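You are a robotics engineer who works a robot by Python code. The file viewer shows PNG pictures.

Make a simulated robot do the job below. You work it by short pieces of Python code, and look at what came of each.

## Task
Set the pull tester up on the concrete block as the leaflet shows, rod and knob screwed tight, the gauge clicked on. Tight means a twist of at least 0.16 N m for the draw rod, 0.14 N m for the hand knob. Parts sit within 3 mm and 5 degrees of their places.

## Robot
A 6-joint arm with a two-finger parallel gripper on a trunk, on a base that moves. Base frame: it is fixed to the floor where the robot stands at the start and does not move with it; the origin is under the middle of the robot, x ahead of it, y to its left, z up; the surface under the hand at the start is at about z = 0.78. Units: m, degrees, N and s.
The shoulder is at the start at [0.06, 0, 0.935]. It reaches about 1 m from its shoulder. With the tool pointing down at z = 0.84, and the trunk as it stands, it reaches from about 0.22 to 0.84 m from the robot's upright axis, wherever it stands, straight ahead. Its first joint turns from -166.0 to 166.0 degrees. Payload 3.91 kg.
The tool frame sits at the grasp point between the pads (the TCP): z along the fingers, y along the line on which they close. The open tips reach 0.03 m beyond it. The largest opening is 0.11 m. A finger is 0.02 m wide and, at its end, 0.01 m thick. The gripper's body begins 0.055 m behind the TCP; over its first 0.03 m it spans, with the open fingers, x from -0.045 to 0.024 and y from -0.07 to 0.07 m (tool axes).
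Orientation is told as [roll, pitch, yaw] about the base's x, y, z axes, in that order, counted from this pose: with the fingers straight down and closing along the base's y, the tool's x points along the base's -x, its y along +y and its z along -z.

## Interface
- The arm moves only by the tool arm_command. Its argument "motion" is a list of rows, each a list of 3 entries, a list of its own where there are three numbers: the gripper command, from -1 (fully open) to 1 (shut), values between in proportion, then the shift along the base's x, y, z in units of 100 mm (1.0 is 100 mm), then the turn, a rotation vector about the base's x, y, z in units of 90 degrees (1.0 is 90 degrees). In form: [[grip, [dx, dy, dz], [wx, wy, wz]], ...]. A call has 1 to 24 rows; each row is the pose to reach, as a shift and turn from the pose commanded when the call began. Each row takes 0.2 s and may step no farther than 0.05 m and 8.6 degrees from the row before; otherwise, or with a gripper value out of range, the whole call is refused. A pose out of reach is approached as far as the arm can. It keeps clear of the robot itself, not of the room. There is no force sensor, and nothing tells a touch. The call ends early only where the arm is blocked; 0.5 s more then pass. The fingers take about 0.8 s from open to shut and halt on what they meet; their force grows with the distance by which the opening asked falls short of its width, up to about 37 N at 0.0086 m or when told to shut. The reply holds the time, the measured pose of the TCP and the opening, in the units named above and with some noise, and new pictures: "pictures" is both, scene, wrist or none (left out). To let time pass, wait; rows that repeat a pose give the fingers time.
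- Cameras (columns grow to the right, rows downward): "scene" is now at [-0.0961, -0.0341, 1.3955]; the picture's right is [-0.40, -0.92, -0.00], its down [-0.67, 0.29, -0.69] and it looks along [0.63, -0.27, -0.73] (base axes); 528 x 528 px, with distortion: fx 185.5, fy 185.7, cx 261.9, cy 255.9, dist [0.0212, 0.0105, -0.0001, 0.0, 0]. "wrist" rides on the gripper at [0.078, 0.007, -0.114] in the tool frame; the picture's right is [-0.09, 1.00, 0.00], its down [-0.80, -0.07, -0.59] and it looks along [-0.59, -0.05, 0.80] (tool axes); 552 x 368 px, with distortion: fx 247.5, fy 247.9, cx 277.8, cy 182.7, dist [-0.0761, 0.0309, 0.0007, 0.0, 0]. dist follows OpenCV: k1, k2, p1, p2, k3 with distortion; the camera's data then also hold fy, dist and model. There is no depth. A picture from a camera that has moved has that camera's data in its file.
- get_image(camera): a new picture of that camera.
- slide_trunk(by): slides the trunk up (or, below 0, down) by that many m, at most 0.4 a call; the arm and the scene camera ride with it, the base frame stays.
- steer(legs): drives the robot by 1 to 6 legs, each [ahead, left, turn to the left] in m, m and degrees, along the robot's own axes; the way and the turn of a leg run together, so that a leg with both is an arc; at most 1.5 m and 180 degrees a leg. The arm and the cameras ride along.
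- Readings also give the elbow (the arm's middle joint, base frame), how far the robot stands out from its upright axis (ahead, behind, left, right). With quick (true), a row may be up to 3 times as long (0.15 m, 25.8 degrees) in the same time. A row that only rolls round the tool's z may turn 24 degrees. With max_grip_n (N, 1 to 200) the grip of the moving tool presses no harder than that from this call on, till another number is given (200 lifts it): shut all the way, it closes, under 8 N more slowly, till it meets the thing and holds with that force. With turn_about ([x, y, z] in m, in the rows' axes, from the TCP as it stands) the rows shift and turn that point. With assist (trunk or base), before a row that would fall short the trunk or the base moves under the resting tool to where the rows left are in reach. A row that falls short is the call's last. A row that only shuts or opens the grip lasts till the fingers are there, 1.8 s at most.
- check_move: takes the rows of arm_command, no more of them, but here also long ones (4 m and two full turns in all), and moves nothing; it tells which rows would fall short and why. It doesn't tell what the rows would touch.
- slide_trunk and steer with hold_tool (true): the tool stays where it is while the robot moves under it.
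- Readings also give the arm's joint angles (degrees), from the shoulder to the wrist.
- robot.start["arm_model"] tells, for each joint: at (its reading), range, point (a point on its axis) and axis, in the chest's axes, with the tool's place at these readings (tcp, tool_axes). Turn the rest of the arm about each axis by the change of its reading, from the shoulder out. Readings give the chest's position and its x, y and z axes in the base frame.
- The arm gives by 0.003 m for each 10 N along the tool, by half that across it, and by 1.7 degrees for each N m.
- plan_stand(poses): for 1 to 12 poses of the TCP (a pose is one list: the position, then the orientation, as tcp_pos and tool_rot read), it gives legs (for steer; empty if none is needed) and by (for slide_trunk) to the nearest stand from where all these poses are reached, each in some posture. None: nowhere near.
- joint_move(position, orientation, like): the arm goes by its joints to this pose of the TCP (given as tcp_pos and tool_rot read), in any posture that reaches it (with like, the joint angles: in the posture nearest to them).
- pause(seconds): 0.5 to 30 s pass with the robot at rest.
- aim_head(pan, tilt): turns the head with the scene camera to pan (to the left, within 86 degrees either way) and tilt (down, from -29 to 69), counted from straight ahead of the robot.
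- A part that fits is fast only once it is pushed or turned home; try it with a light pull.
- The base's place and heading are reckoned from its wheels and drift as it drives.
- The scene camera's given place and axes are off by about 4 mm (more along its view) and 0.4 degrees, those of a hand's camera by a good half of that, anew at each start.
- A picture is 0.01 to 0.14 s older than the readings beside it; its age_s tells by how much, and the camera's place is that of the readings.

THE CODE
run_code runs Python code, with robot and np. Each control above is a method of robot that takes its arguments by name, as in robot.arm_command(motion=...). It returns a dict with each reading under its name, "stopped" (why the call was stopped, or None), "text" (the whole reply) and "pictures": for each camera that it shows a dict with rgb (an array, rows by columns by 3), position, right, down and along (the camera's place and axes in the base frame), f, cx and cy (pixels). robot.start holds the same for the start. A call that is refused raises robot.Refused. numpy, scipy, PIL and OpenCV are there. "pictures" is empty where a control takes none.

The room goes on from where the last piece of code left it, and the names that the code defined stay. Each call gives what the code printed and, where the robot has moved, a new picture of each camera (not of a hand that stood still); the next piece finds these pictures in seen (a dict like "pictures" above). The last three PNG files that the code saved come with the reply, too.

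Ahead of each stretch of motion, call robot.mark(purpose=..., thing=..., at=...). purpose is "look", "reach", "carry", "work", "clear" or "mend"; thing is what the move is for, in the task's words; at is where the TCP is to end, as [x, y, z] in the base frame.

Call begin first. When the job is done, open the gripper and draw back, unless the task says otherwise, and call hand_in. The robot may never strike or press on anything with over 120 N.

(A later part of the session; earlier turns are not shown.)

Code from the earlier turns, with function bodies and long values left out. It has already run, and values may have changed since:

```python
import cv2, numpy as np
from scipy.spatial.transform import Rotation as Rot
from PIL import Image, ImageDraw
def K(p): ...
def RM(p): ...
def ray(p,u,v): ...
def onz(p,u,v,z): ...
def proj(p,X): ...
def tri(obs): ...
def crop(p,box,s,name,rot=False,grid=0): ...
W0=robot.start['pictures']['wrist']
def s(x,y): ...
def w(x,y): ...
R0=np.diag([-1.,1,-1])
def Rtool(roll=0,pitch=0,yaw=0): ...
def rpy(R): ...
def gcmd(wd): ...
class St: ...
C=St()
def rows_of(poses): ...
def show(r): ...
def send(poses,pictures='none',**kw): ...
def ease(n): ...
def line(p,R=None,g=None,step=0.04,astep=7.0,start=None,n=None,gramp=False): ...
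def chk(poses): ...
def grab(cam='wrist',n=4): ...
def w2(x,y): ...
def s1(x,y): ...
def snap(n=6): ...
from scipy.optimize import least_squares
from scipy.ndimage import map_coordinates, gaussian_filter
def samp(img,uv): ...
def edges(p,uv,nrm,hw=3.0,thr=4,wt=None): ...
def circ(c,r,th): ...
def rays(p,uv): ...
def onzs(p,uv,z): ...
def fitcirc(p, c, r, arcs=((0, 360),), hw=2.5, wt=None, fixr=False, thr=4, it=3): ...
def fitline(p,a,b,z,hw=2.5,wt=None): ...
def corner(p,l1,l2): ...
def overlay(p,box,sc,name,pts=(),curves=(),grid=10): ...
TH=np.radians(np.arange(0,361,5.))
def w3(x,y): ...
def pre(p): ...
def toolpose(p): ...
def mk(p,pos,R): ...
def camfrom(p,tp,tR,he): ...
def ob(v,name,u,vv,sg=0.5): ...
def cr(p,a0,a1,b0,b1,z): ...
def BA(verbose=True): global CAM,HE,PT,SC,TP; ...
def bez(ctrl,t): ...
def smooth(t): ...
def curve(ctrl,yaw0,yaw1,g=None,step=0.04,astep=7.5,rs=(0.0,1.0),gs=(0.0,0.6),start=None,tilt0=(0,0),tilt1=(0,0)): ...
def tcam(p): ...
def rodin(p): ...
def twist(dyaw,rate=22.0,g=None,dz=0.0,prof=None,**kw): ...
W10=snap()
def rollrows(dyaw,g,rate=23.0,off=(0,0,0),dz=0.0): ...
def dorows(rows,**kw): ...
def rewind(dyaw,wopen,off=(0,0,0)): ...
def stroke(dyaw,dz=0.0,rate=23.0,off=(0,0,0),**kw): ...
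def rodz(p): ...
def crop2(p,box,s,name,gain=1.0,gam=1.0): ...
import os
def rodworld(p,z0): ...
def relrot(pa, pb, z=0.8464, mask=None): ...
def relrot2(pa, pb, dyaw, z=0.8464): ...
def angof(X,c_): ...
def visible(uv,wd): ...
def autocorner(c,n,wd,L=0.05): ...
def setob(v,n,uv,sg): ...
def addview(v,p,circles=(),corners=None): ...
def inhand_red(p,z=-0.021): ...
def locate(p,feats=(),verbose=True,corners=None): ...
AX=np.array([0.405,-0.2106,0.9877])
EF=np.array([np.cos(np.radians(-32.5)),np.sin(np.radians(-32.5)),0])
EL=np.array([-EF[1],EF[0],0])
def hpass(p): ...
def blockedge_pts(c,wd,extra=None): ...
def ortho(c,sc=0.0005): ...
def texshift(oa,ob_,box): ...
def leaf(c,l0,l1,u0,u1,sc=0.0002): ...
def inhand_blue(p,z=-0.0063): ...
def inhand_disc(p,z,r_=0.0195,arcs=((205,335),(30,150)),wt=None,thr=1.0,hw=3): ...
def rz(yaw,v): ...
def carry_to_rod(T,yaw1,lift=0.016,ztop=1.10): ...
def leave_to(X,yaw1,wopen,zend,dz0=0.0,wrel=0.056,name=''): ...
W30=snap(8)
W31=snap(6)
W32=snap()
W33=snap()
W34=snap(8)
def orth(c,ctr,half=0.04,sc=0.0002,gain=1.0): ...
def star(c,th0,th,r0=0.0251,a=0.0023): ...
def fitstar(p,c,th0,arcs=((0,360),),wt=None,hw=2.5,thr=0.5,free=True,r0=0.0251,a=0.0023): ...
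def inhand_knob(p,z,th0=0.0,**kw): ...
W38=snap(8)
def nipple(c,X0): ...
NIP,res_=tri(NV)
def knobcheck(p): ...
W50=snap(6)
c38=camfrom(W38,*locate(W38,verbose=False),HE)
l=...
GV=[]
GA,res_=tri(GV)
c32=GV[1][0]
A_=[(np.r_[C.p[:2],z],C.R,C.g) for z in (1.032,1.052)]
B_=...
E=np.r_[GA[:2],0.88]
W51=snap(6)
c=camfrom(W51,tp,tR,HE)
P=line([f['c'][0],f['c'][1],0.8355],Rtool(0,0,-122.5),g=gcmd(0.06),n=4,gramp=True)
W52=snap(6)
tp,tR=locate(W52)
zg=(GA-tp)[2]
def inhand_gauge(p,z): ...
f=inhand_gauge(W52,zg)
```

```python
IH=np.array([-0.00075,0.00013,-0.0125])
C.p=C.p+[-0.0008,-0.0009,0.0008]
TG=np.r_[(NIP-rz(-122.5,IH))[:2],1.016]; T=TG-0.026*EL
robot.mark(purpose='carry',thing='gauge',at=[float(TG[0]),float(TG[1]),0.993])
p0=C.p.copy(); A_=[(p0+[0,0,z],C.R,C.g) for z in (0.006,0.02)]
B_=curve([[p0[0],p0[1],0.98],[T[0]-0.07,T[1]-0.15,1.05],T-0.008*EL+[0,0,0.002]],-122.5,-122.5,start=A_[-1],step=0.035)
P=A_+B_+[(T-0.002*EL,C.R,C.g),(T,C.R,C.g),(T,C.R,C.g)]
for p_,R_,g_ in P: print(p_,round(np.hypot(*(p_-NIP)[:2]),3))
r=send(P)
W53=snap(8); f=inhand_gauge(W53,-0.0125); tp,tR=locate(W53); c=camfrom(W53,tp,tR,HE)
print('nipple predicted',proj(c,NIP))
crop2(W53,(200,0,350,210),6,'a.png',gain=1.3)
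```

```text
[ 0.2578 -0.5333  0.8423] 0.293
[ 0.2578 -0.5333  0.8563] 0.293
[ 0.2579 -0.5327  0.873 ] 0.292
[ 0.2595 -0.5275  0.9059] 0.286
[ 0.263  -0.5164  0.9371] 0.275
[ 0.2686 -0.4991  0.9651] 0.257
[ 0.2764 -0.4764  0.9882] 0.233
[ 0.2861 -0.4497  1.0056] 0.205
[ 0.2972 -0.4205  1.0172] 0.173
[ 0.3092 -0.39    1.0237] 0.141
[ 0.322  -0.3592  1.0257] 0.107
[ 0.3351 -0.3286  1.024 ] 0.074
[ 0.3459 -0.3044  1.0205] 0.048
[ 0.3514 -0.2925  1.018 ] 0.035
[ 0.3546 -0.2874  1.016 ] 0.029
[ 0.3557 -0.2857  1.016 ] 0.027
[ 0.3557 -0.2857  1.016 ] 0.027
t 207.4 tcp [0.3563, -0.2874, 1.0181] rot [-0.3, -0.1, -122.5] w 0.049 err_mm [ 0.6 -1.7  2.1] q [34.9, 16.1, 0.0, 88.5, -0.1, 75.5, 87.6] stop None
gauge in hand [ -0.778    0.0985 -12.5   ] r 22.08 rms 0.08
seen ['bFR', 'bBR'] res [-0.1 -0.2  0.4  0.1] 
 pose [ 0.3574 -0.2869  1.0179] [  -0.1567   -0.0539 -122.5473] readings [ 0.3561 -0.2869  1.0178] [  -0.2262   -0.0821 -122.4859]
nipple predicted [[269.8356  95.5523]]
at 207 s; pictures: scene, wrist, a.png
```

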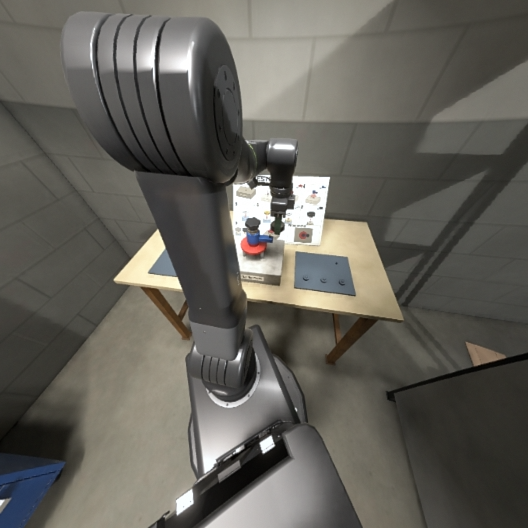

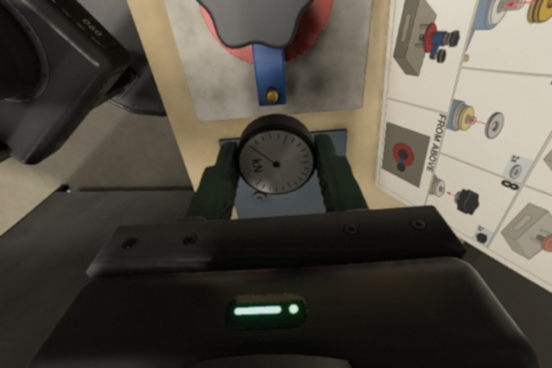

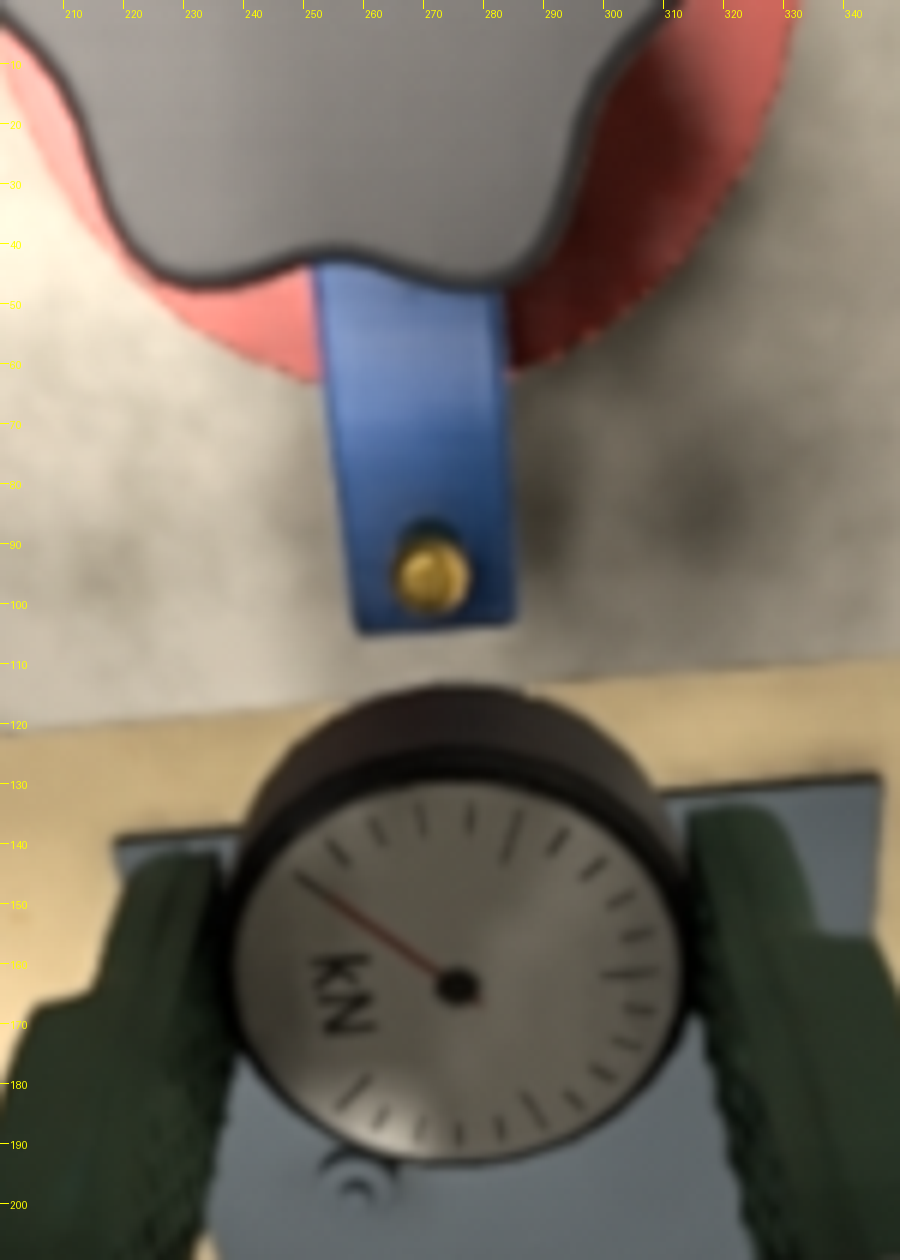

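```python
g=fitcirc(c,onz(c,271.2,95.6,0.953),0.0042,wt=(-1,-1,0),thr=2,hw=2); print(g['c'],g['r'],g['uv'],g['rms'],angof(g['c'],AX))
for a_,b_ in (((252.5,48),(258.5,100)),((283.5,52),(285.5,100))):
    l=fitline(c,a_,b_,0.941); print('arm edge',np.degrees(np.arctan2(l['d'][1],l['d'][0])))
NIP2=onz(c,271.3,96.0,0.9543); print(NIP2)
sock=tp+tR@R0.T@np.array([-0.00077,0.0001,-0.0513]); d=NIP2-sock; print('to go',d*1e3)
T2=np.r_[C.p[:2]+d[:2],C.p[2]-0.007]
P=line(T2,n=4)
r=send(P+[P[-1]])
W54=snap(8); tp,tR=locate(W54); c=camfrom(W54,tp,tR,HE)
print('socket - nipple mm',(tp+tR@R0.T@np.array([-0.00077,0.0001,-0.0513])-NIP2)*1e3)
crop2(W54,(180,0,380,210),5,'a.png',gain=1.3)
```

```text
[ 0.3712 -0.2647  0.953 ] 0.003503249456512958 [272.2597  95.769 ] 0.37264690748026713 (np.float64(-122.0), np.float64(0.0638))
arm edge 56.83625667439212
arm edge 59.51973593420488
[ 0.3708 -0.2641  0.9543]
to go [ 13.0358  22.1397 -12.3276]
t 208.7 tcp [0.3695, -0.2626, 1.0094] rot [-0.3, -0.1, -122.5] w 0.049 err_mm [0.8 1.  0.4] q [31.1, 15.7, 0.0, 90.3, -0.1, 74.1, 91.5] stop None
no landmarks; readings [ 0.3698 -0.2634  1.009 ]
socket - nipple mm [-0.6921  1.2414  3.4226]
at 209 s; pictures: scene, wrist, a.png
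```

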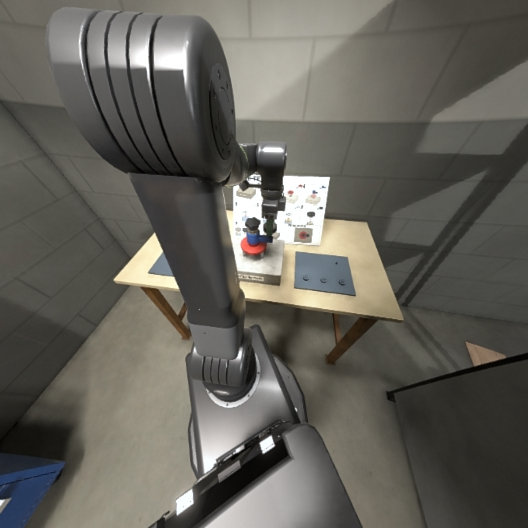

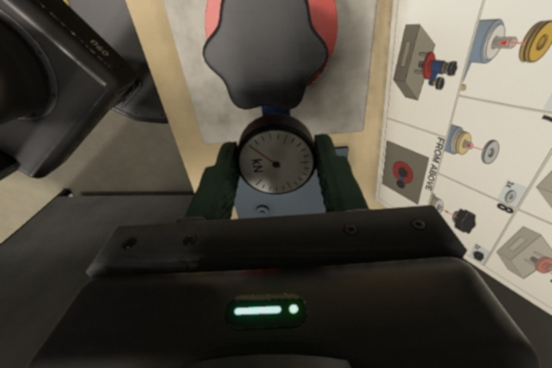

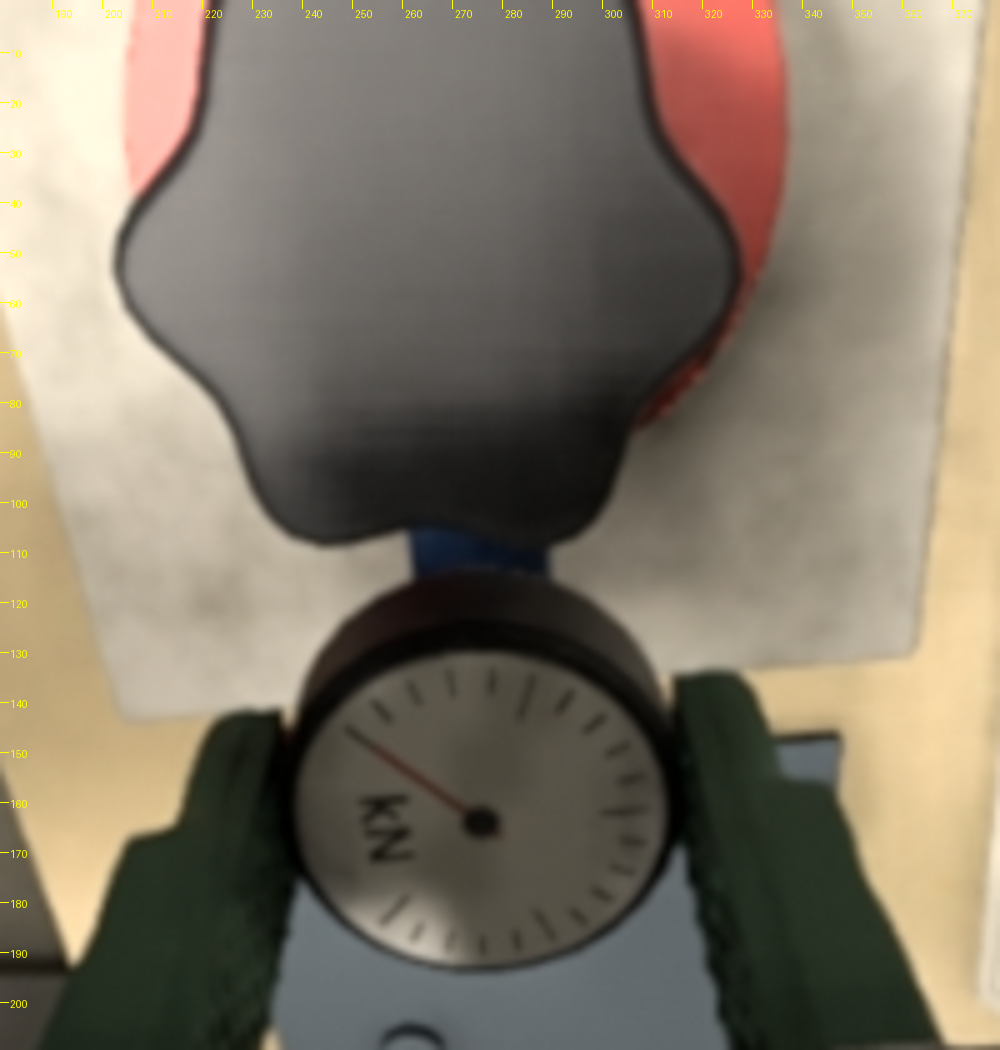

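```python
c53=camfrom(W53,*locate(W53,verbose=False),HE); c54=camfrom(W54,*toolpose(W54),HE)
for z in (1.002,1.004,1.006):
    out=[]
    for cc in (c53,c54):
        f=fitstar(cc,[AX[0],AX[1],z],-157.9,r0=0.0252,a=0.0024,arcs=((0,180),),wt=(1,1,1),hw=5,free=False,thr=1); out.append(f)
    print(z,[(np.round((f['c']-AX)[:2]*1e3,2),round(f['th'],1),round(f['rms'],2)) for f in out])
for n,uv in (('bFR',(204.2,143.8)),('bBR',(363.2,130.8))): print(n,(onz(c54,*uv,PT[n][2])-PT[n])*1e3)
print('arm mid',(onz(c54,275.5,110,0.941)-NIP2)@EF*1e3)
```

```text
1.002 [(array([-0.92, -0.61]), np.float64(-158.5), np.float64(0.19)), (array([-1.16, -1.25]), np.float64(-158.2), np.float64(0.29))]
1.004 [(array([-0.49, -0.63]), np.float64(-158.4), np.float64(0.14)), (array([-0.5 , -0.84]), np.float64(-158.3), np.float64(0.18))]
1.006 [(array([-0.08, -0.6 ]), np.float64(-158.3), np.float64(0.06)), (array([ 0.1 , -0.22]), np.float64(-158.1), np.float64(0.13))]
bFR [ 0.163  -1.0939  0.    ]
bBR [ 0.6979 -1.1348  0.    ]
arm mid -0.3484360175559473
at 209 s; pictures: none, as the robot has not moved
```

```python
robot.mark(purpose='work',thing='gauge',at=[0.3704,-0.2642,0.992])
xy=C.p[:2]+[0.0007,-0.0007]
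r=send([(np.r_[xy,z],C.R,C.g) for z in (1.007,1.004,1.0005,0.997,0.994,0.994)])
W55=snap(6); f=inhand_gauge(W55,-0.0125); print(toolpose(W55)[0],rpy(toolpose(W55)[1]))
def knobz(p,tp=None):
    cc=camfrom(p,*toolpose(p),HE); best=None
    for z in np.arange(1.002,1.0105,0.001):
        f=fitstar(cc,[AX[0],AX[1],z],-158.2,r0=0.0252,a=0.0024,arcs=((-20,30),(150,200)),wt=(1,1,1),hw=4,free=False,thr=1)
        if best is None or f['rms']<best[0]: best=(f['rms'],z,(f['c']-AX)[:2]*1e3)
    print('knob',best)
crop2(W55,(180,0,380,210),4,'a.png',gain=1.3)
```

```text
t 210.0 tcp [0.3695, -0.2644, 0.9929] rot [-0.3, -0.2, -122.5] w 0.049 err_mm [ 0.1 -0.1 -1.1] q [31.2, 16.8, 0.0, 91.7, -0.1, 71.7, 91.3] stop None
gauge in hand [ -0.7671   0.1121 -12.5   ] r 22.09 rms 0.07
[ 0.3695 -0.2643  0.9939] [  -0.2268   -0.1895 -122.4911]
at 210 s; pictures: scene, wrist, a.png
```

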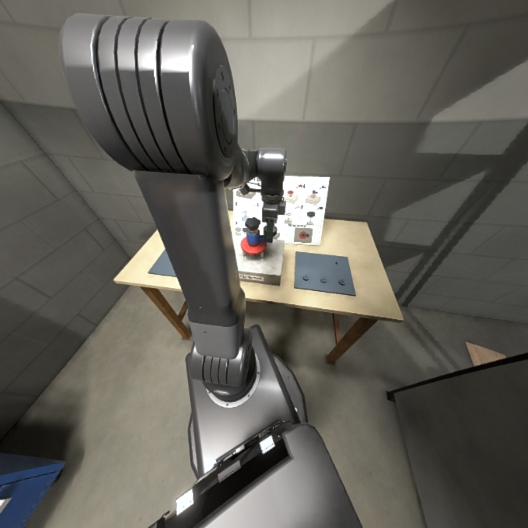

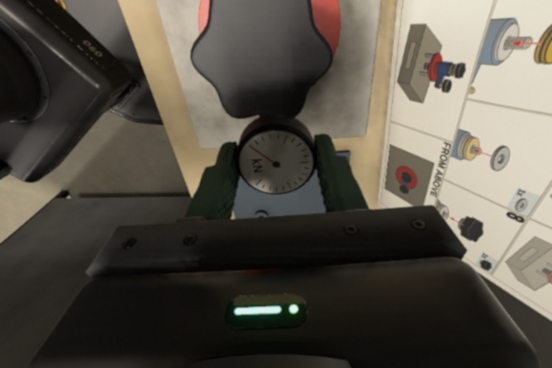

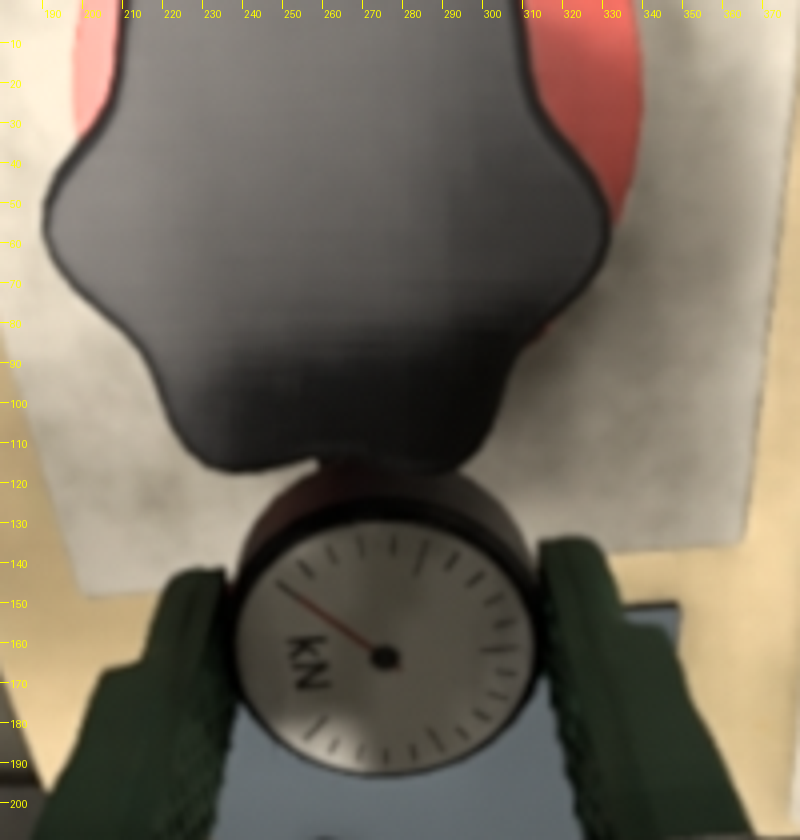

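```python
r=send([(np.r_[xy,z],C.R,C.g) for z in (0.991,0.988,0.985,0.983,0.983,0.983)])
W56=snap(6); f=inhand_gauge(W56,-0.0125); print(toolpose(W56)[0],rpy(toolpose(W56)[1]))
def knobfit(p,z=1.006):
    cc=camfrom(p,*toolpose(p),HE)
    f=fitstar(cc,[AX[0],AX[1],z],-158.2,r0=0.0252,a=0.0024,arcs=((-20,40),(140,200)),wt=(1,1,1),hw=5,free=True,thr=1); print('knob',(f['c']-AX)[:2]*1e3,round(f['r']*1e3,2),round(f['th'],1),round(f['rms'],2))
for p in (W54,W55,W56): knobfit(p)
```

```text
t 211.3 tcp [0.369, -0.2663, 0.9925] rot [0.0, 0.2, -122.4] w 0.049 err_mm [-0.4 -2.   9.5] q [31.5, 17.1, 0.0, 91.9, 0.2, 71.1, 90.9] stop None
gauge in hand [ -0.7241   0.1373 -12.5   ] r 22.05 rms 0.09
[ 0.3691 -0.2658  0.9918] [   0.0588    0.155  -122.421 ]
knob [ 0.0172 -0.9164] 25.34 -159.7 0.25
knob [-0.159   0.2293] 24.93 -158.2 0.08
knob [-0.0727 -0.5194] 25.25 -158.2 0.06
at 211 s; pictures: scene, wrist
```

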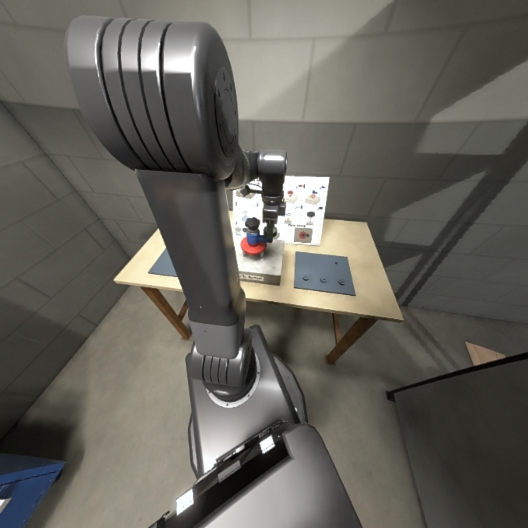

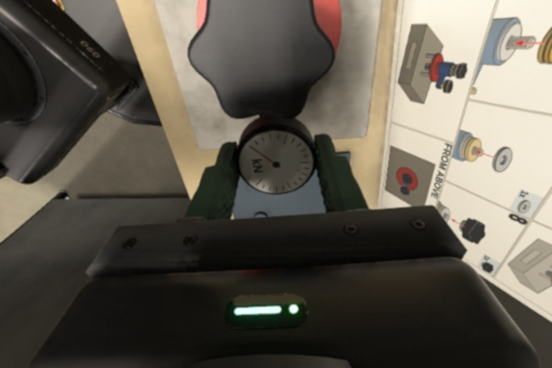

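```python
xy=C.p[:2]+[-0.0002,-0.0008]
r=send([(np.r_[xy,z],C.R,C.g) for z in (0.988,0.993,0.996,0.996,0.996)])
W57=snap(6); f=inhand_gauge(W57,-0.0125); print(toolpose(W57)[0],rpy(toolpose(W57)[1])); knobfit(W57)
def lobespan(p):
    ct=tcam(p); f=fitstar(ct,[-0.063,0,0.014],-35.7,r0=0.0252,a=0.0024,arcs=((-20,40),(140,200)),wt=(1,1,1),hw=6,free=True,thr=1); print('knob in hand frame',f['c']*1e3,round(f['r']*1e3,3),round(f['rms'],2))
for p in (W55,W56,W57): lobespan(p)
```

```text
t 212.4 tcp [0.3708, -0.2642, 0.9936] rot [-0.3, -0.7, -122.5] w 0.049 err_mm [ 1.6  0.9 -2.4] q [31.0, 16.9, 0.0, 91.7, -0.6, 71.7, 91.6] stop None
gauge in hand [ -0.7722   0.0851 -12.5   ] r 22.13 rms 0.07
[ 0.3703 -0.2653  0.9937] [  -0.2268   -0.7157 -122.4062]
knob [-0.0141 -0.4358] 25.12 -158.3 0.04
knob in hand frame [-64.6832   0.9275  14.    ] 24.522 0.08
knob in hand frame [-65.373    0.9049  14.    ] 25.268 0.08
knob in hand frame [-64.4174   0.2088  14.    ] 24.878 0.05
at 213 s; pictures: scene, wrist
```

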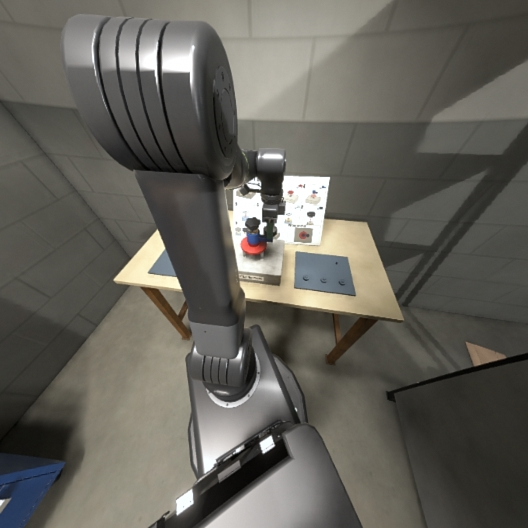

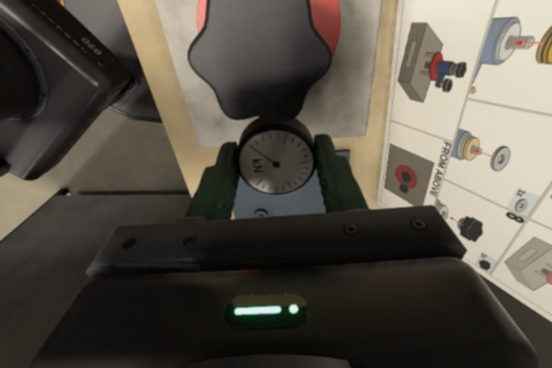

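```python
r=send([(np.r_[xy,z],C.R,C.g) for z in (0.998,0.9992,0.9992,0.9992)])
W58=snap(6); f=inhand_gauge(W58,-0.0125); print(toolpose(W58)[0],rpy(toolpose(W58)[1])); knobfit(W58); lobespan(W58)
```

```text
t 213.4 tcp [0.3693, -0.2658, 1.0006] rot [-0.2, 0.1, -122.5] w 0.049 err_mm [ 0.1 -0.7  1.4] q [31.4, 16.5, 0.0, 91.0, 0.0, 72.7, 91.1] stop None
gauge in hand [ -0.8031   0.0767 -12.5   ] r 22.16 rms 0.05
[ 0.3691 -0.2651  1.    ] [  -0.1755    0.0365 -122.4556]
knob [-0.9508 -0.2214] 25.34 -159.1 0.19
knob in hand frame [-62.9442  -0.0511  14.    ] 25.422 0.29
at 213 s; pictures: scene, wrist
```

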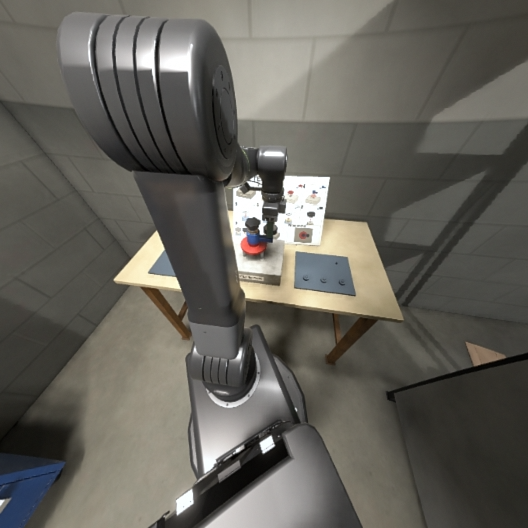

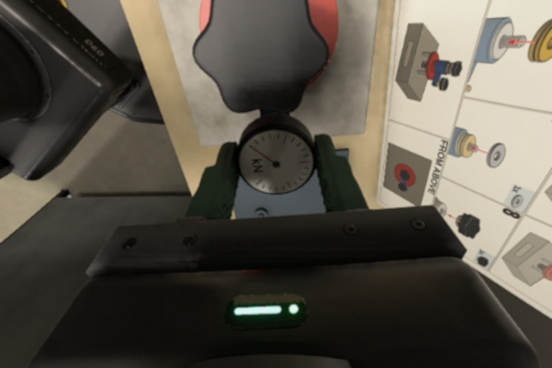

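```python
c30=camfrom(W30,*locate(W30,verbose=False),HE); c31=camfrom(W31,*locate(W31,verbose=False),HE); c34=camfrom(W34,*toolpose(W34),HE)
NX=np.array([0.3703,-0.2636])
def armrect(z,L=0.0735,hw=0.0102):
    o_=np.r_[AX[:2],z]; d=np.r_[NX-AX[:2],0]; d/=np.linalg.norm(d); n=np.array([-d[1],d[0],0])
    return np.array([o_+d*0.03+n*hw,o_+d*L+n*hw,o_+d*L-n*hw,o_+d*0.03-n*hw])
ims=[]
for cc,box in ((c31,(170,45,230,105)),(c38,(320,75,380,135)),(c53,(242,62,302,122))):
    overlay(cc,box,10,'t.png',curves=[proj(cc,armrect(0.941)),proj(cc,circ(np.r_[NX,0.941],0.0045,TH)),proj(cc,circ(np.r_[NX,0.9543],0.003,TH))]); ims.append(np.array(Image.open('t.png')))
os.remove('t.png'); Image.fromarray(np.hstack(ims)).save('a.png')
ims=[np.array(crop2(p,(180,0,380,160),4,'t.png',gain=1.5)) for p in (W55,W56,W57,W58)]; os.remove('t.png')
Image.fromarray(np.vstack([np.hstack(ims[:2]),np.hstack(ims[2:])])).save('b.png')
```

```text
at 213 s; pictures: a.png, b.png
```

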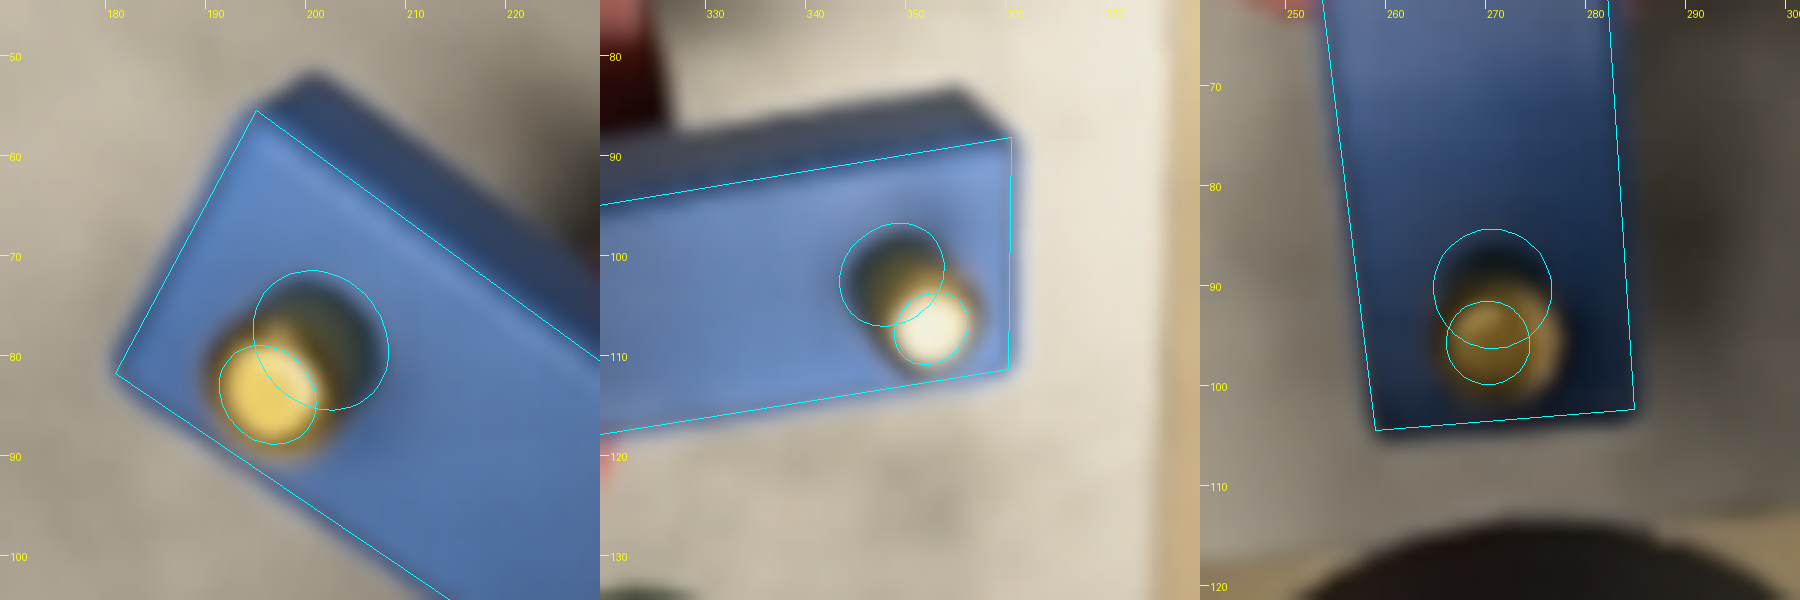

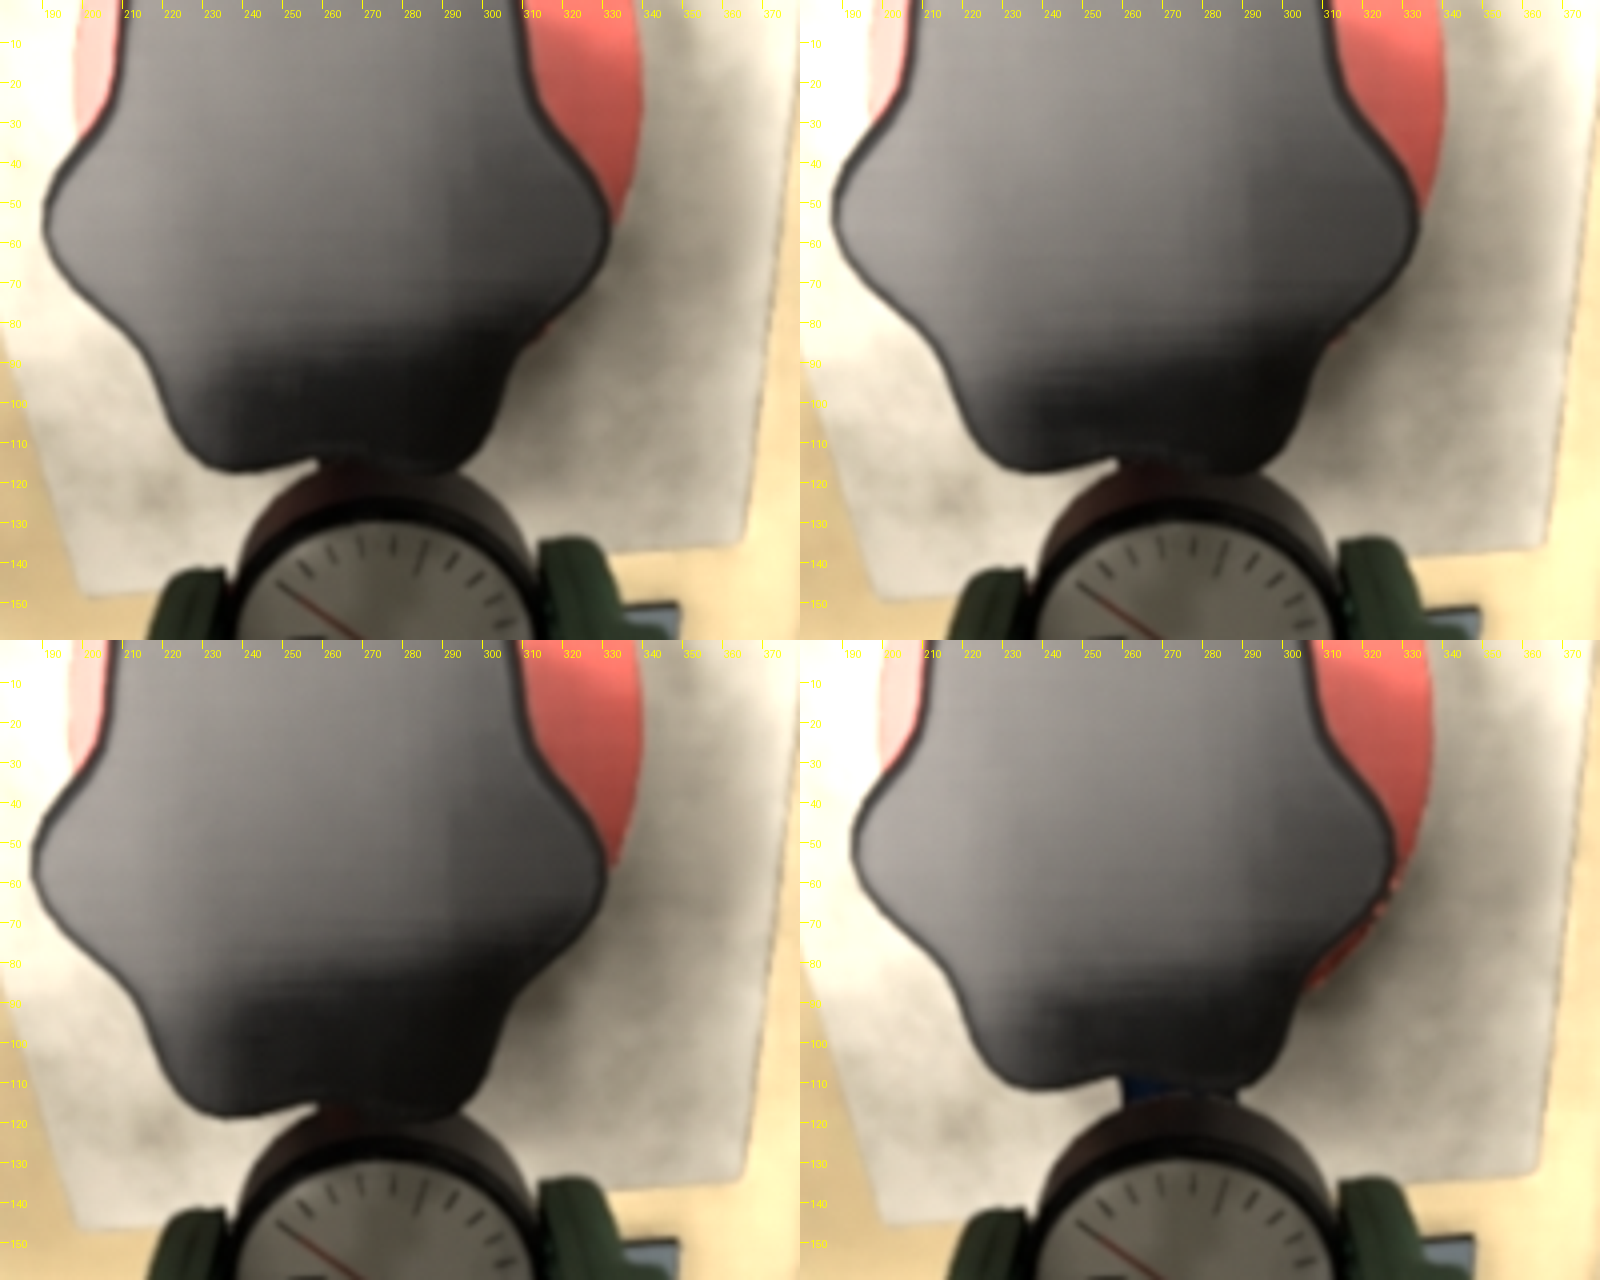

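```python
def relpose(pa,pb,init=None,verbose=True):
    tp,tR=toolpose(pa); ca=camfrom(pa,tp,tR,HE)
    vv,uu=np.mgrid[4:215:2,4:548:2]; UV=np.c_[uu.ravel(),vv.ravel()].astype(float)
    dd=rays(ca,UV); o_=ca['position']
    X=o_+dd*((0.8468-o_[2])/dd[:,2])[:,None]
    a_=(X-AX)@EF; b_=(X-AX)@EL
    onb=(a_>-0.102)&(a_<0.102)&(np.abs(b_)<0.123)&((UV[:,0]<182)|(UV[:,0]>346)|((UV[:,1]>125)&(UV[:,0]<212)))
    nL=np.array([-0.77,0.396,0.5]); L0=np.array([0.3828,-0.5376,0.79]); tl=((L0-o_)@nL)/(dd@nL); XL=o_+dd*tl[:,None]
    onl=(UV[:,0]>402)&(UV[:,1]<195)
    X[onl]=XL[onl]; use=onb|onl; X=X[use]; U0=UV[use]
    ga,gb=hpass(pa),hpass(pb); va=map_coordinates(ga,[U0[:,1],U0[:,0]],order=1)
    fa=fitstar(ca,[AX[0],AX[1],1.006],-158.2,r0=0.0252,a=0.0024,arcs=((-20,50),(130,200)),wt=(1,1,1),hw=5,thr=1)
    tb,Rb=toolpose(pb); cb=camfrom(pb,tb,Rb,HE)
    fb=fitstar(cb,[AX[0],AX[1],1.006],-158.2,r0=0.0252,a=0.0024,arcs=((-20,50),(130,200)),wt=(1,1,1),hw=5,thr=1)
    def cam(d): return camfrom(pa,tp+d[:3],Rot.from_rotvec(d[3:]).as_matrix()@tR,HE)
    def res(d,wk=1.0):
        cc=cam(d); U=proj(cc,X); Y=onzs(cc,fb['e'],1.006)-fa['c']
        rk=(np.hypot(Y[:,0],Y[:,1])-fa['r']-fa['a']*np.cos(6*(np.arctan2(Y[:,1],Y[:,0])-np.radians(fa['th']))))/0.00003
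        return np.r_[(map_coordinates(gb,[U[:,1],U[:,0]],order=1,mode='nearest')-va)/0.02,rk*wk]
    d0=np.r_[tb-tp,Rot.from_matrix(Rb@tR.T).as_rotvec()]
    for wk in (1.0,0.0):
        o=least_squares(lambda d:res(d,wk),d0,loss='soft_l1',x_scale=0.001,jac=lambda d:np.array([(res(d+e*1e-4,wk)-res(d-e*1e-4,wk))/2e-4 for e in np.eye(6)]).T); d0=o.x
        Rn=Rot.from_rotvec(o.x[3:]).as_matrix()@tR; k=np.array([0,0,0.0513]); ds=(tp+o.x[:3]+Rn@k)-(tp+tR@k)
        print('  knob used' if wk else '  scene only','socket moved (EF,EL,z) mm',np.round([ds@EF*1e3,ds@EL*1e3,ds[2]*1e3],2),'tilt about EF,EL,z',np.round(np.degrees([o.x[3:]@EF,o.x[3:]@EL,o.x[5]]),2),'res',np.median(np.abs(o.fun[:len(X)])).round(2))
for n,p in (('free',W55),('pull1',W57),('pull2',W58)): print(n); relpose(W56,p)
```

```text
free
  knob used socket moved (EF,EL,z) mm [-0.04  0.89  3.28] tilt about EF,EL,z [-0.25  0.16 -0.07] res 0.09
  scene only socket moved (EF,EL,z) mm [-0.03  0.87  3.22] tilt about EF,EL,z [-0.25  0.16 -0.07] res 0.09
pull1
  knob used socket moved (EF,EL,z) mm [0.55 0.32 2.32] tilt about EF,EL,z [-0.8   0.31  0.05] res 0.08
  scene only socket moved (EF,EL,z) mm [0.56 0.32 2.25] tilt about EF,EL,z [-0.81  0.3   0.05] res 0.08
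pull2
  knob used socket moved (EF,EL,z) mm [0.48 0.26 8.57] tilt about EF,EL,z [-0.22  0.24 -0.04] res 0.13
  scene only socket moved (EF,EL,z) mm [0.37 0.29 8.29] tilt about EF,EL,z [-0.24  0.15 -0.04] res 0.13
at 213 s; pictures: none, as the robot has not moved
```

```python
robot.mark(purpose='mend',thing='gauge',at=[0.3698,-0.2646,0.992])
xy=C.p[:2]+[0.0002,0.0004]
def sockz(p):
    pa=W56; tp,tR=toolpose(pa); ca=camfrom(pa,tp,tR,HE)
    if 'ref' not in pa:
        vv,uu=np.mgrid[4:215:2,4:548:2]; UV=np.c_[uu.ravel(),vv.ravel()].astype(float); dd=rays(ca,UV); o_=ca['position']
        X=o_+dd*((0.8468-o_[2])/dd[:,2])[:,None]; a_=(X-AX)@EF; b_=(X-AX)@EL
        onb=(a_>-0.102)&(a_<0.102)&(np.abs(b_)<0.123)&((UV[:,0]<182)|(UV[:,0]>346)|((UV[:,1]>125)&(UV[:,0]<212)))
        nL=np.array([-0.77,0.396,0.5]); L0=np.array([0.3828,-0.5376,0.79]); XL=o_+dd*(((L0-o_)@nL)/(dd@nL))[:,None]
        onl=(UV[:,0]>402)&(UV[:,1]<195); X[onl]=XL[onl]; use=onb|onl
        pa['ref']=(X[use],map_coordinates(hpass(pa),[UV[use,1],UV[use,0]],order=1))
    X,va=pa['ref']; gb=hpass(p); tb,Rb=toolpose(p)
    def res(d):
        U=proj(camfrom(pa,tp+d[:3],Rot.from_rotvec(d[3:]).as_matrix()@tR,HE),X); return (map_coordinates(gb,[U[:,1],U[:,0]],order=1,mode='nearest')-va)/0.02
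    o=least_squares(res,np.r_[tb-tp,Rot.from_matrix(Rb@tR.T).as_rotvec()],loss='soft_l1',x_scale=0.001,jac=lambda d:np.array([(res(d+e*1e-4)-res(d-e*1e-4))/2e-4 for e in np.eye(6)]).T)
    Rn=Rot.from_rotvec(o.x[3:]).as_matrix()@tR; k=np.array([0,0,0.0513]); ds=(tp+o.x[:3]+Rn@k)-(tp+tR@k)
    print('   aim %.1f  socket z %.2f  (EF %.2f EL %.2f) tilt'%((C.p[2]-0.9915)*1e3,ds[2]*1e3,ds@EF*1e3,ds@EL*1e3),np.round(np.degrees([o.x[3:]@EF,o.x[3:]@EL]),2)); return ds[2]
def zstep(zs):
    r=send([(np.r_[xy,z],C.R,C.g) for z in zs]); p=snap(4); z=sockz(p); PRESS.append((C.p[2],z,p,grab('scene',6))); return z
PRESS=[]
zstep((1.003,1.007,1.008,1.005,1.000,0.996,0.993,0.992,0.992,0.992))
for z in (0.989,0.986,0.983,0.980,0.977): zstep((z,z,z))
```

```text
t 215.8 tcp [0.3695, -0.2652, 0.9929] rot [-0.1, 0.1, -122.5] w 0.049 err_mm [ 0.1 -0.5  0.9] q [31.3, 16.8, 0.0, 91.8, 0.0, 71.5, 91.2] stop None
   aim 0.5  socket z 1.89  (EF 0.11 EL 0.34) tilt [-0.19  0.13]
t 216.4 tcp [0.3687, -0.2644, 0.9922] rot [-0.1, 0.1, -122.5] w 0.049 err_mm [-0.7  0.3  3.2] q [31.3, 16.9, 0.0, 91.8, 0.0, 71.3, 91.1] stop None
   aim -2.5  socket z 0.87  (EF -0.00 EL 0.44) tilt [-0.19  0.11]
t 217.1 tcp [0.3685, -0.2644, 0.9921] rot [0.0, 0.1, -122.4] w 0.049 err_mm [-0.9  0.3  6.1] q [31.3, 16.9, 0.0, 91.9, 0.1, 71.2, 91.1] stop None
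   aim -5.5  socket z 0.82  (EF -0.08 EL 0.38) tilt [-0.1   0.03]
t 217.8 tcp [0.3684, -0.2661, 0.9912] rot [0.0, 0.2, -122.3] w 0.049 err_mm [-1.  -1.4  8.2] q [31.6, 17.1, 0.0, 91.9, 0.2, 71.1, 90.8] stop None
   aim -8.5  socket z -0.04  (EF -0.09 EL -0.32) tilt [ 0.05 -0.02]
t 218.5 tcp [0.3684, -0.2661, 0.991] rot [0.0, 0.1, -122.4] w 0.049 err_mm [-1.  -1.4 11. ] q [31.5, 17.1, 0.0, 91.9, 0.1, 71.0, 90.9] stop None
   aim -11.5  socket z -0.19  (EF -0.03 EL -0.51) tilt [-0.08 -0.08]
t 219.2 tcp [0.3682, -0.2661, 0.9908] rot [0.1, 0.1, -122.5] w 0.049 err_mm [-1.2 -1.4 13.8] q [31.5, 17.0, 0.0, 92.0, 0.0, 70.8, 91.0] stop None
   aim -14.5  socket z -0.36  (EF -0.09 EL -0.57) tilt [-0.16 -0.23]
at 219 s; pictures: scene, wrist
```

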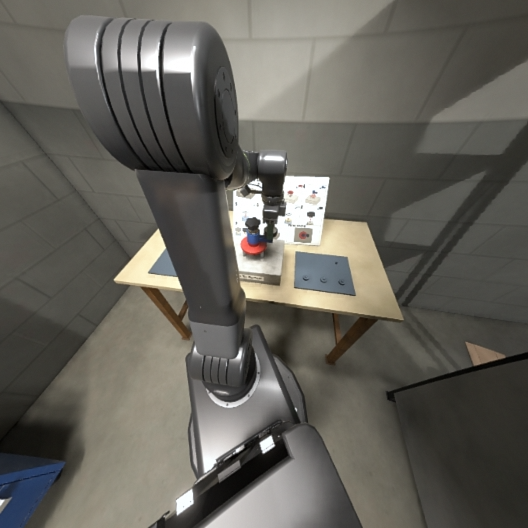

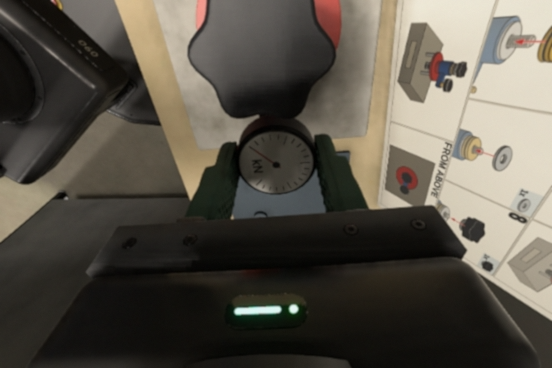

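```python
def posefrom(p):
    pa=W56; tp,tR=toolpose(pa); X,va=pa['ref']; gb=hpass(p); tb,Rb=toolpose(p)
    def res(d):
        U=proj(camfrom(pa,tp+d[:3],Rot.from_rotvec(d[3:]).as_matrix()@tR,HE),X); return (map_coordinates(gb,[U[:,1],U[:,0]],order=1,mode='nearest')-va)/0.02
    o=least_squares(res,np.r_[tb-tp,Rot.from_matrix(Rb@tR.T).as_rotvec()],loss='soft_l1',x_scale=0.001,jac=lambda d:np.array([(res(d+e*1e-4)-res(d-e*1e-4))/2e-4 for e in np.eye(6)]).T)
    return camfrom(p,tp+o.x[:3],Rot.from_rotvec(o.x[3:]).as_matrix()@tR,HE)
def others(p):
    cc=posefrom(p)
    fd=fitcirc(cc,[AX[0],AX[1],0.903],0.0515,arcs=((-25,25),(160,195)),wt=(-1,2,2),hw=3,fixr=True,thr=1)
    fk=fitstar(cc,[AX[0],AX[1],1.006],-158.2,r0=0.0252,a=0.0024,arcs=((-20,50),(130,200)),wt=(1,1,1),hw=5,thr=1)
    fg=fitcirc(tcam(p),[0,0,-0.0125],0.022,wt=(0,0,-1),hw=4)
    print('   disk',np.round([(fd['c']-AX)@EF*1e3,(fd['c']-AX)@EL*1e3],2),'knob',np.round([(fk['c']-AX)@EF*1e3,(fk['c']-AX)@EL*1e3,fk['r']*1e3,fk['th']],2),'gauge in hand',np.round(fg['c'][:2]*1e3,2))
for p in [W55,W56,W57,W58]+[q[2] for q in PRESS]: others(p)
ims=[np.array(crop(q[3],(240,212,285,258),9,'t.png')) for q in (PRESS[0],PRESS[2],PRESS[3],PRESS[5])]; os.remove('t.png')
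Image.fromarray(np.hstack(ims)).save('a.png')
```

```text
disk [0.59 0.18] knob [   0.2    -0.51   25.22 -158.26] gauge in hand [-0.77  0.11]
   disk [ 0.69 -0.06] knob [   0.22   -0.48   25.25 -158.2 ] gauge in hand [-0.72  0.14]
   disk [ 0.62 -0.17] knob [   0.22   -0.48   25.22 -158.27] gauge in hand [-0.77  0.09]
   disk [ 0.27 -0.89] knob [   0.03   -0.55   25.2  -158.38] gauge in hand [-0.8   0.08]
   disk [ 0.57 -0.17] knob [   0.07   -0.54   25.22 -158.29] gauge in hand [-0.81  0.1 ]
   disk [ 0.62 -0.42] knob [   0.24   -0.44   25.24 -158.2 ] gauge in hand [-0.79  0.09]
   disk [ 0.6  -0.15] knob [   0.22   -0.48   25.26 -158.17] gauge in hand [-0.78  0.11]
   disk [ 0.59 -0.33] knob [   0.21   -0.53   25.26 -158.34] gauge in hand [-0.62  0.12]
   disk [ 0.57 -0.41] knob [   0.15   -0.6    25.25 -158.17] gauge in hand [-0.55  0.16]
   disk [ 0.51 -0.03] knob [   0.17   -0.53   25.27 -158.24] gauge in hand [-0.48  0.15]
at 219 s; pictures: a.png
```

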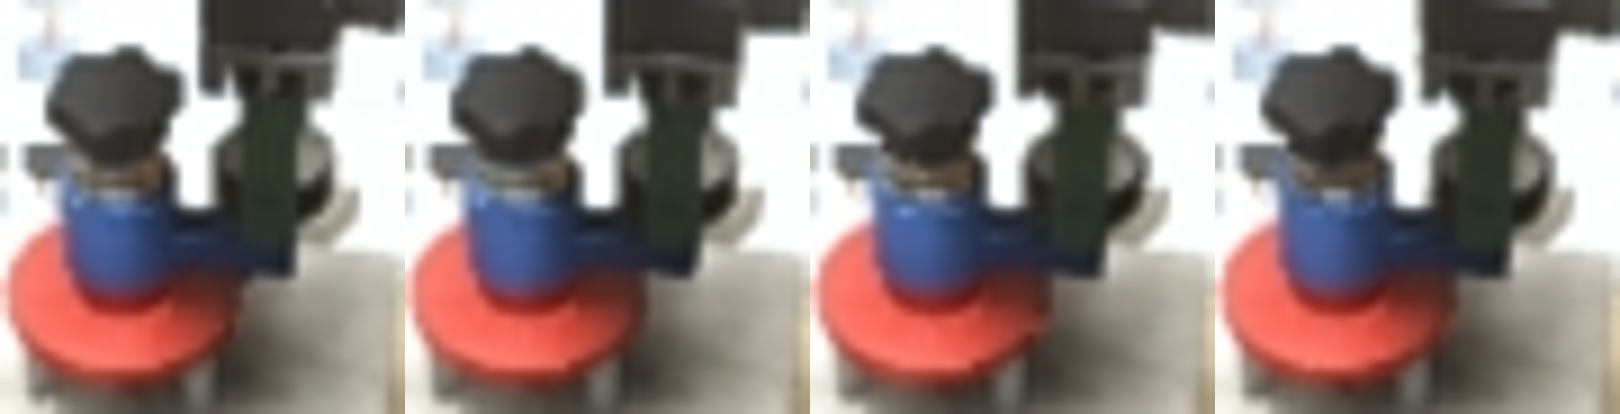

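```python
robot.mark(purpose='work',thing='gauge',at=[0.3698,-0.2646,0.993])
zstep((0.982,0.987,0.987,0.987))
for z in (0.990,0.992,0.9935,0.995): zstep((z,z,z))
```

```text
t 220.1 tcp [0.3687, -0.2657, 0.9914] rot [0.0, -0.4, -122.5] w 0.049 err_mm [-0.7 -1.   4.4] q [31.2, 16.9, 0.0, 92.0, -0.4, 71.1, 91.4] stop None
   aim -4.5  socket z 0.11  (EF -0.05 EL -0.41) tilt [-0.49  0.01]
t 220.8 tcp [0.3691, -0.2657, 0.9926] rot [-0.2, -0.5, -122.5] w 0.049 err_mm [-0.3 -1.   2.6] q [31.1, 16.9, 0.0, 92.0, -0.5, 71.2, 91.6] stop None
   aim -1.5  socket z 0.38  (EF 0.08 EL -0.16) tilt [-0.7   0.17]
t 221.5 tcp [0.3694, -0.2657, 0.9927] rot [-0.3, -0.6, -122.4] w 0.049 err_mm [ 0.  -1.   0.7] q [31.1, 17.0, 0.0, 91.9, -0.6, 71.4, 91.5] stop None
   aim 0.5  socket z 0.52  (EF 0.21 EL -0.09) tilt [-0.79  0.29]
t 222.3 tcp [0.3697, -0.2659, 0.9928] rot [-0.2, -0.6, -122.4] w 0.049 err_mm [ 0.3 -1.2 -0.7] q [31.0, 16.9, 0.0, 91.9, -0.6, 71.4, 91.5] stop None
   aim 2.0  socket z 1.08  (EF 0.67 EL 0.13) tilt [-0.79  0.3 ]
t 223.0 tcp [0.3706, -0.2648, 0.9939] rot [-0.3, -0.5, -122.3] w 0.049 err_mm [ 1.2 -0.1 -1.1] q [31.0, 16.9, 0.0, 91.7, -0.6, 71.6, 91.5] stop None
   aim 3.5  socket z 1.75  (EF 0.36 EL 0.24) tilt [-0.79  0.19]
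at 223 s; pictures: scene, wrist
```

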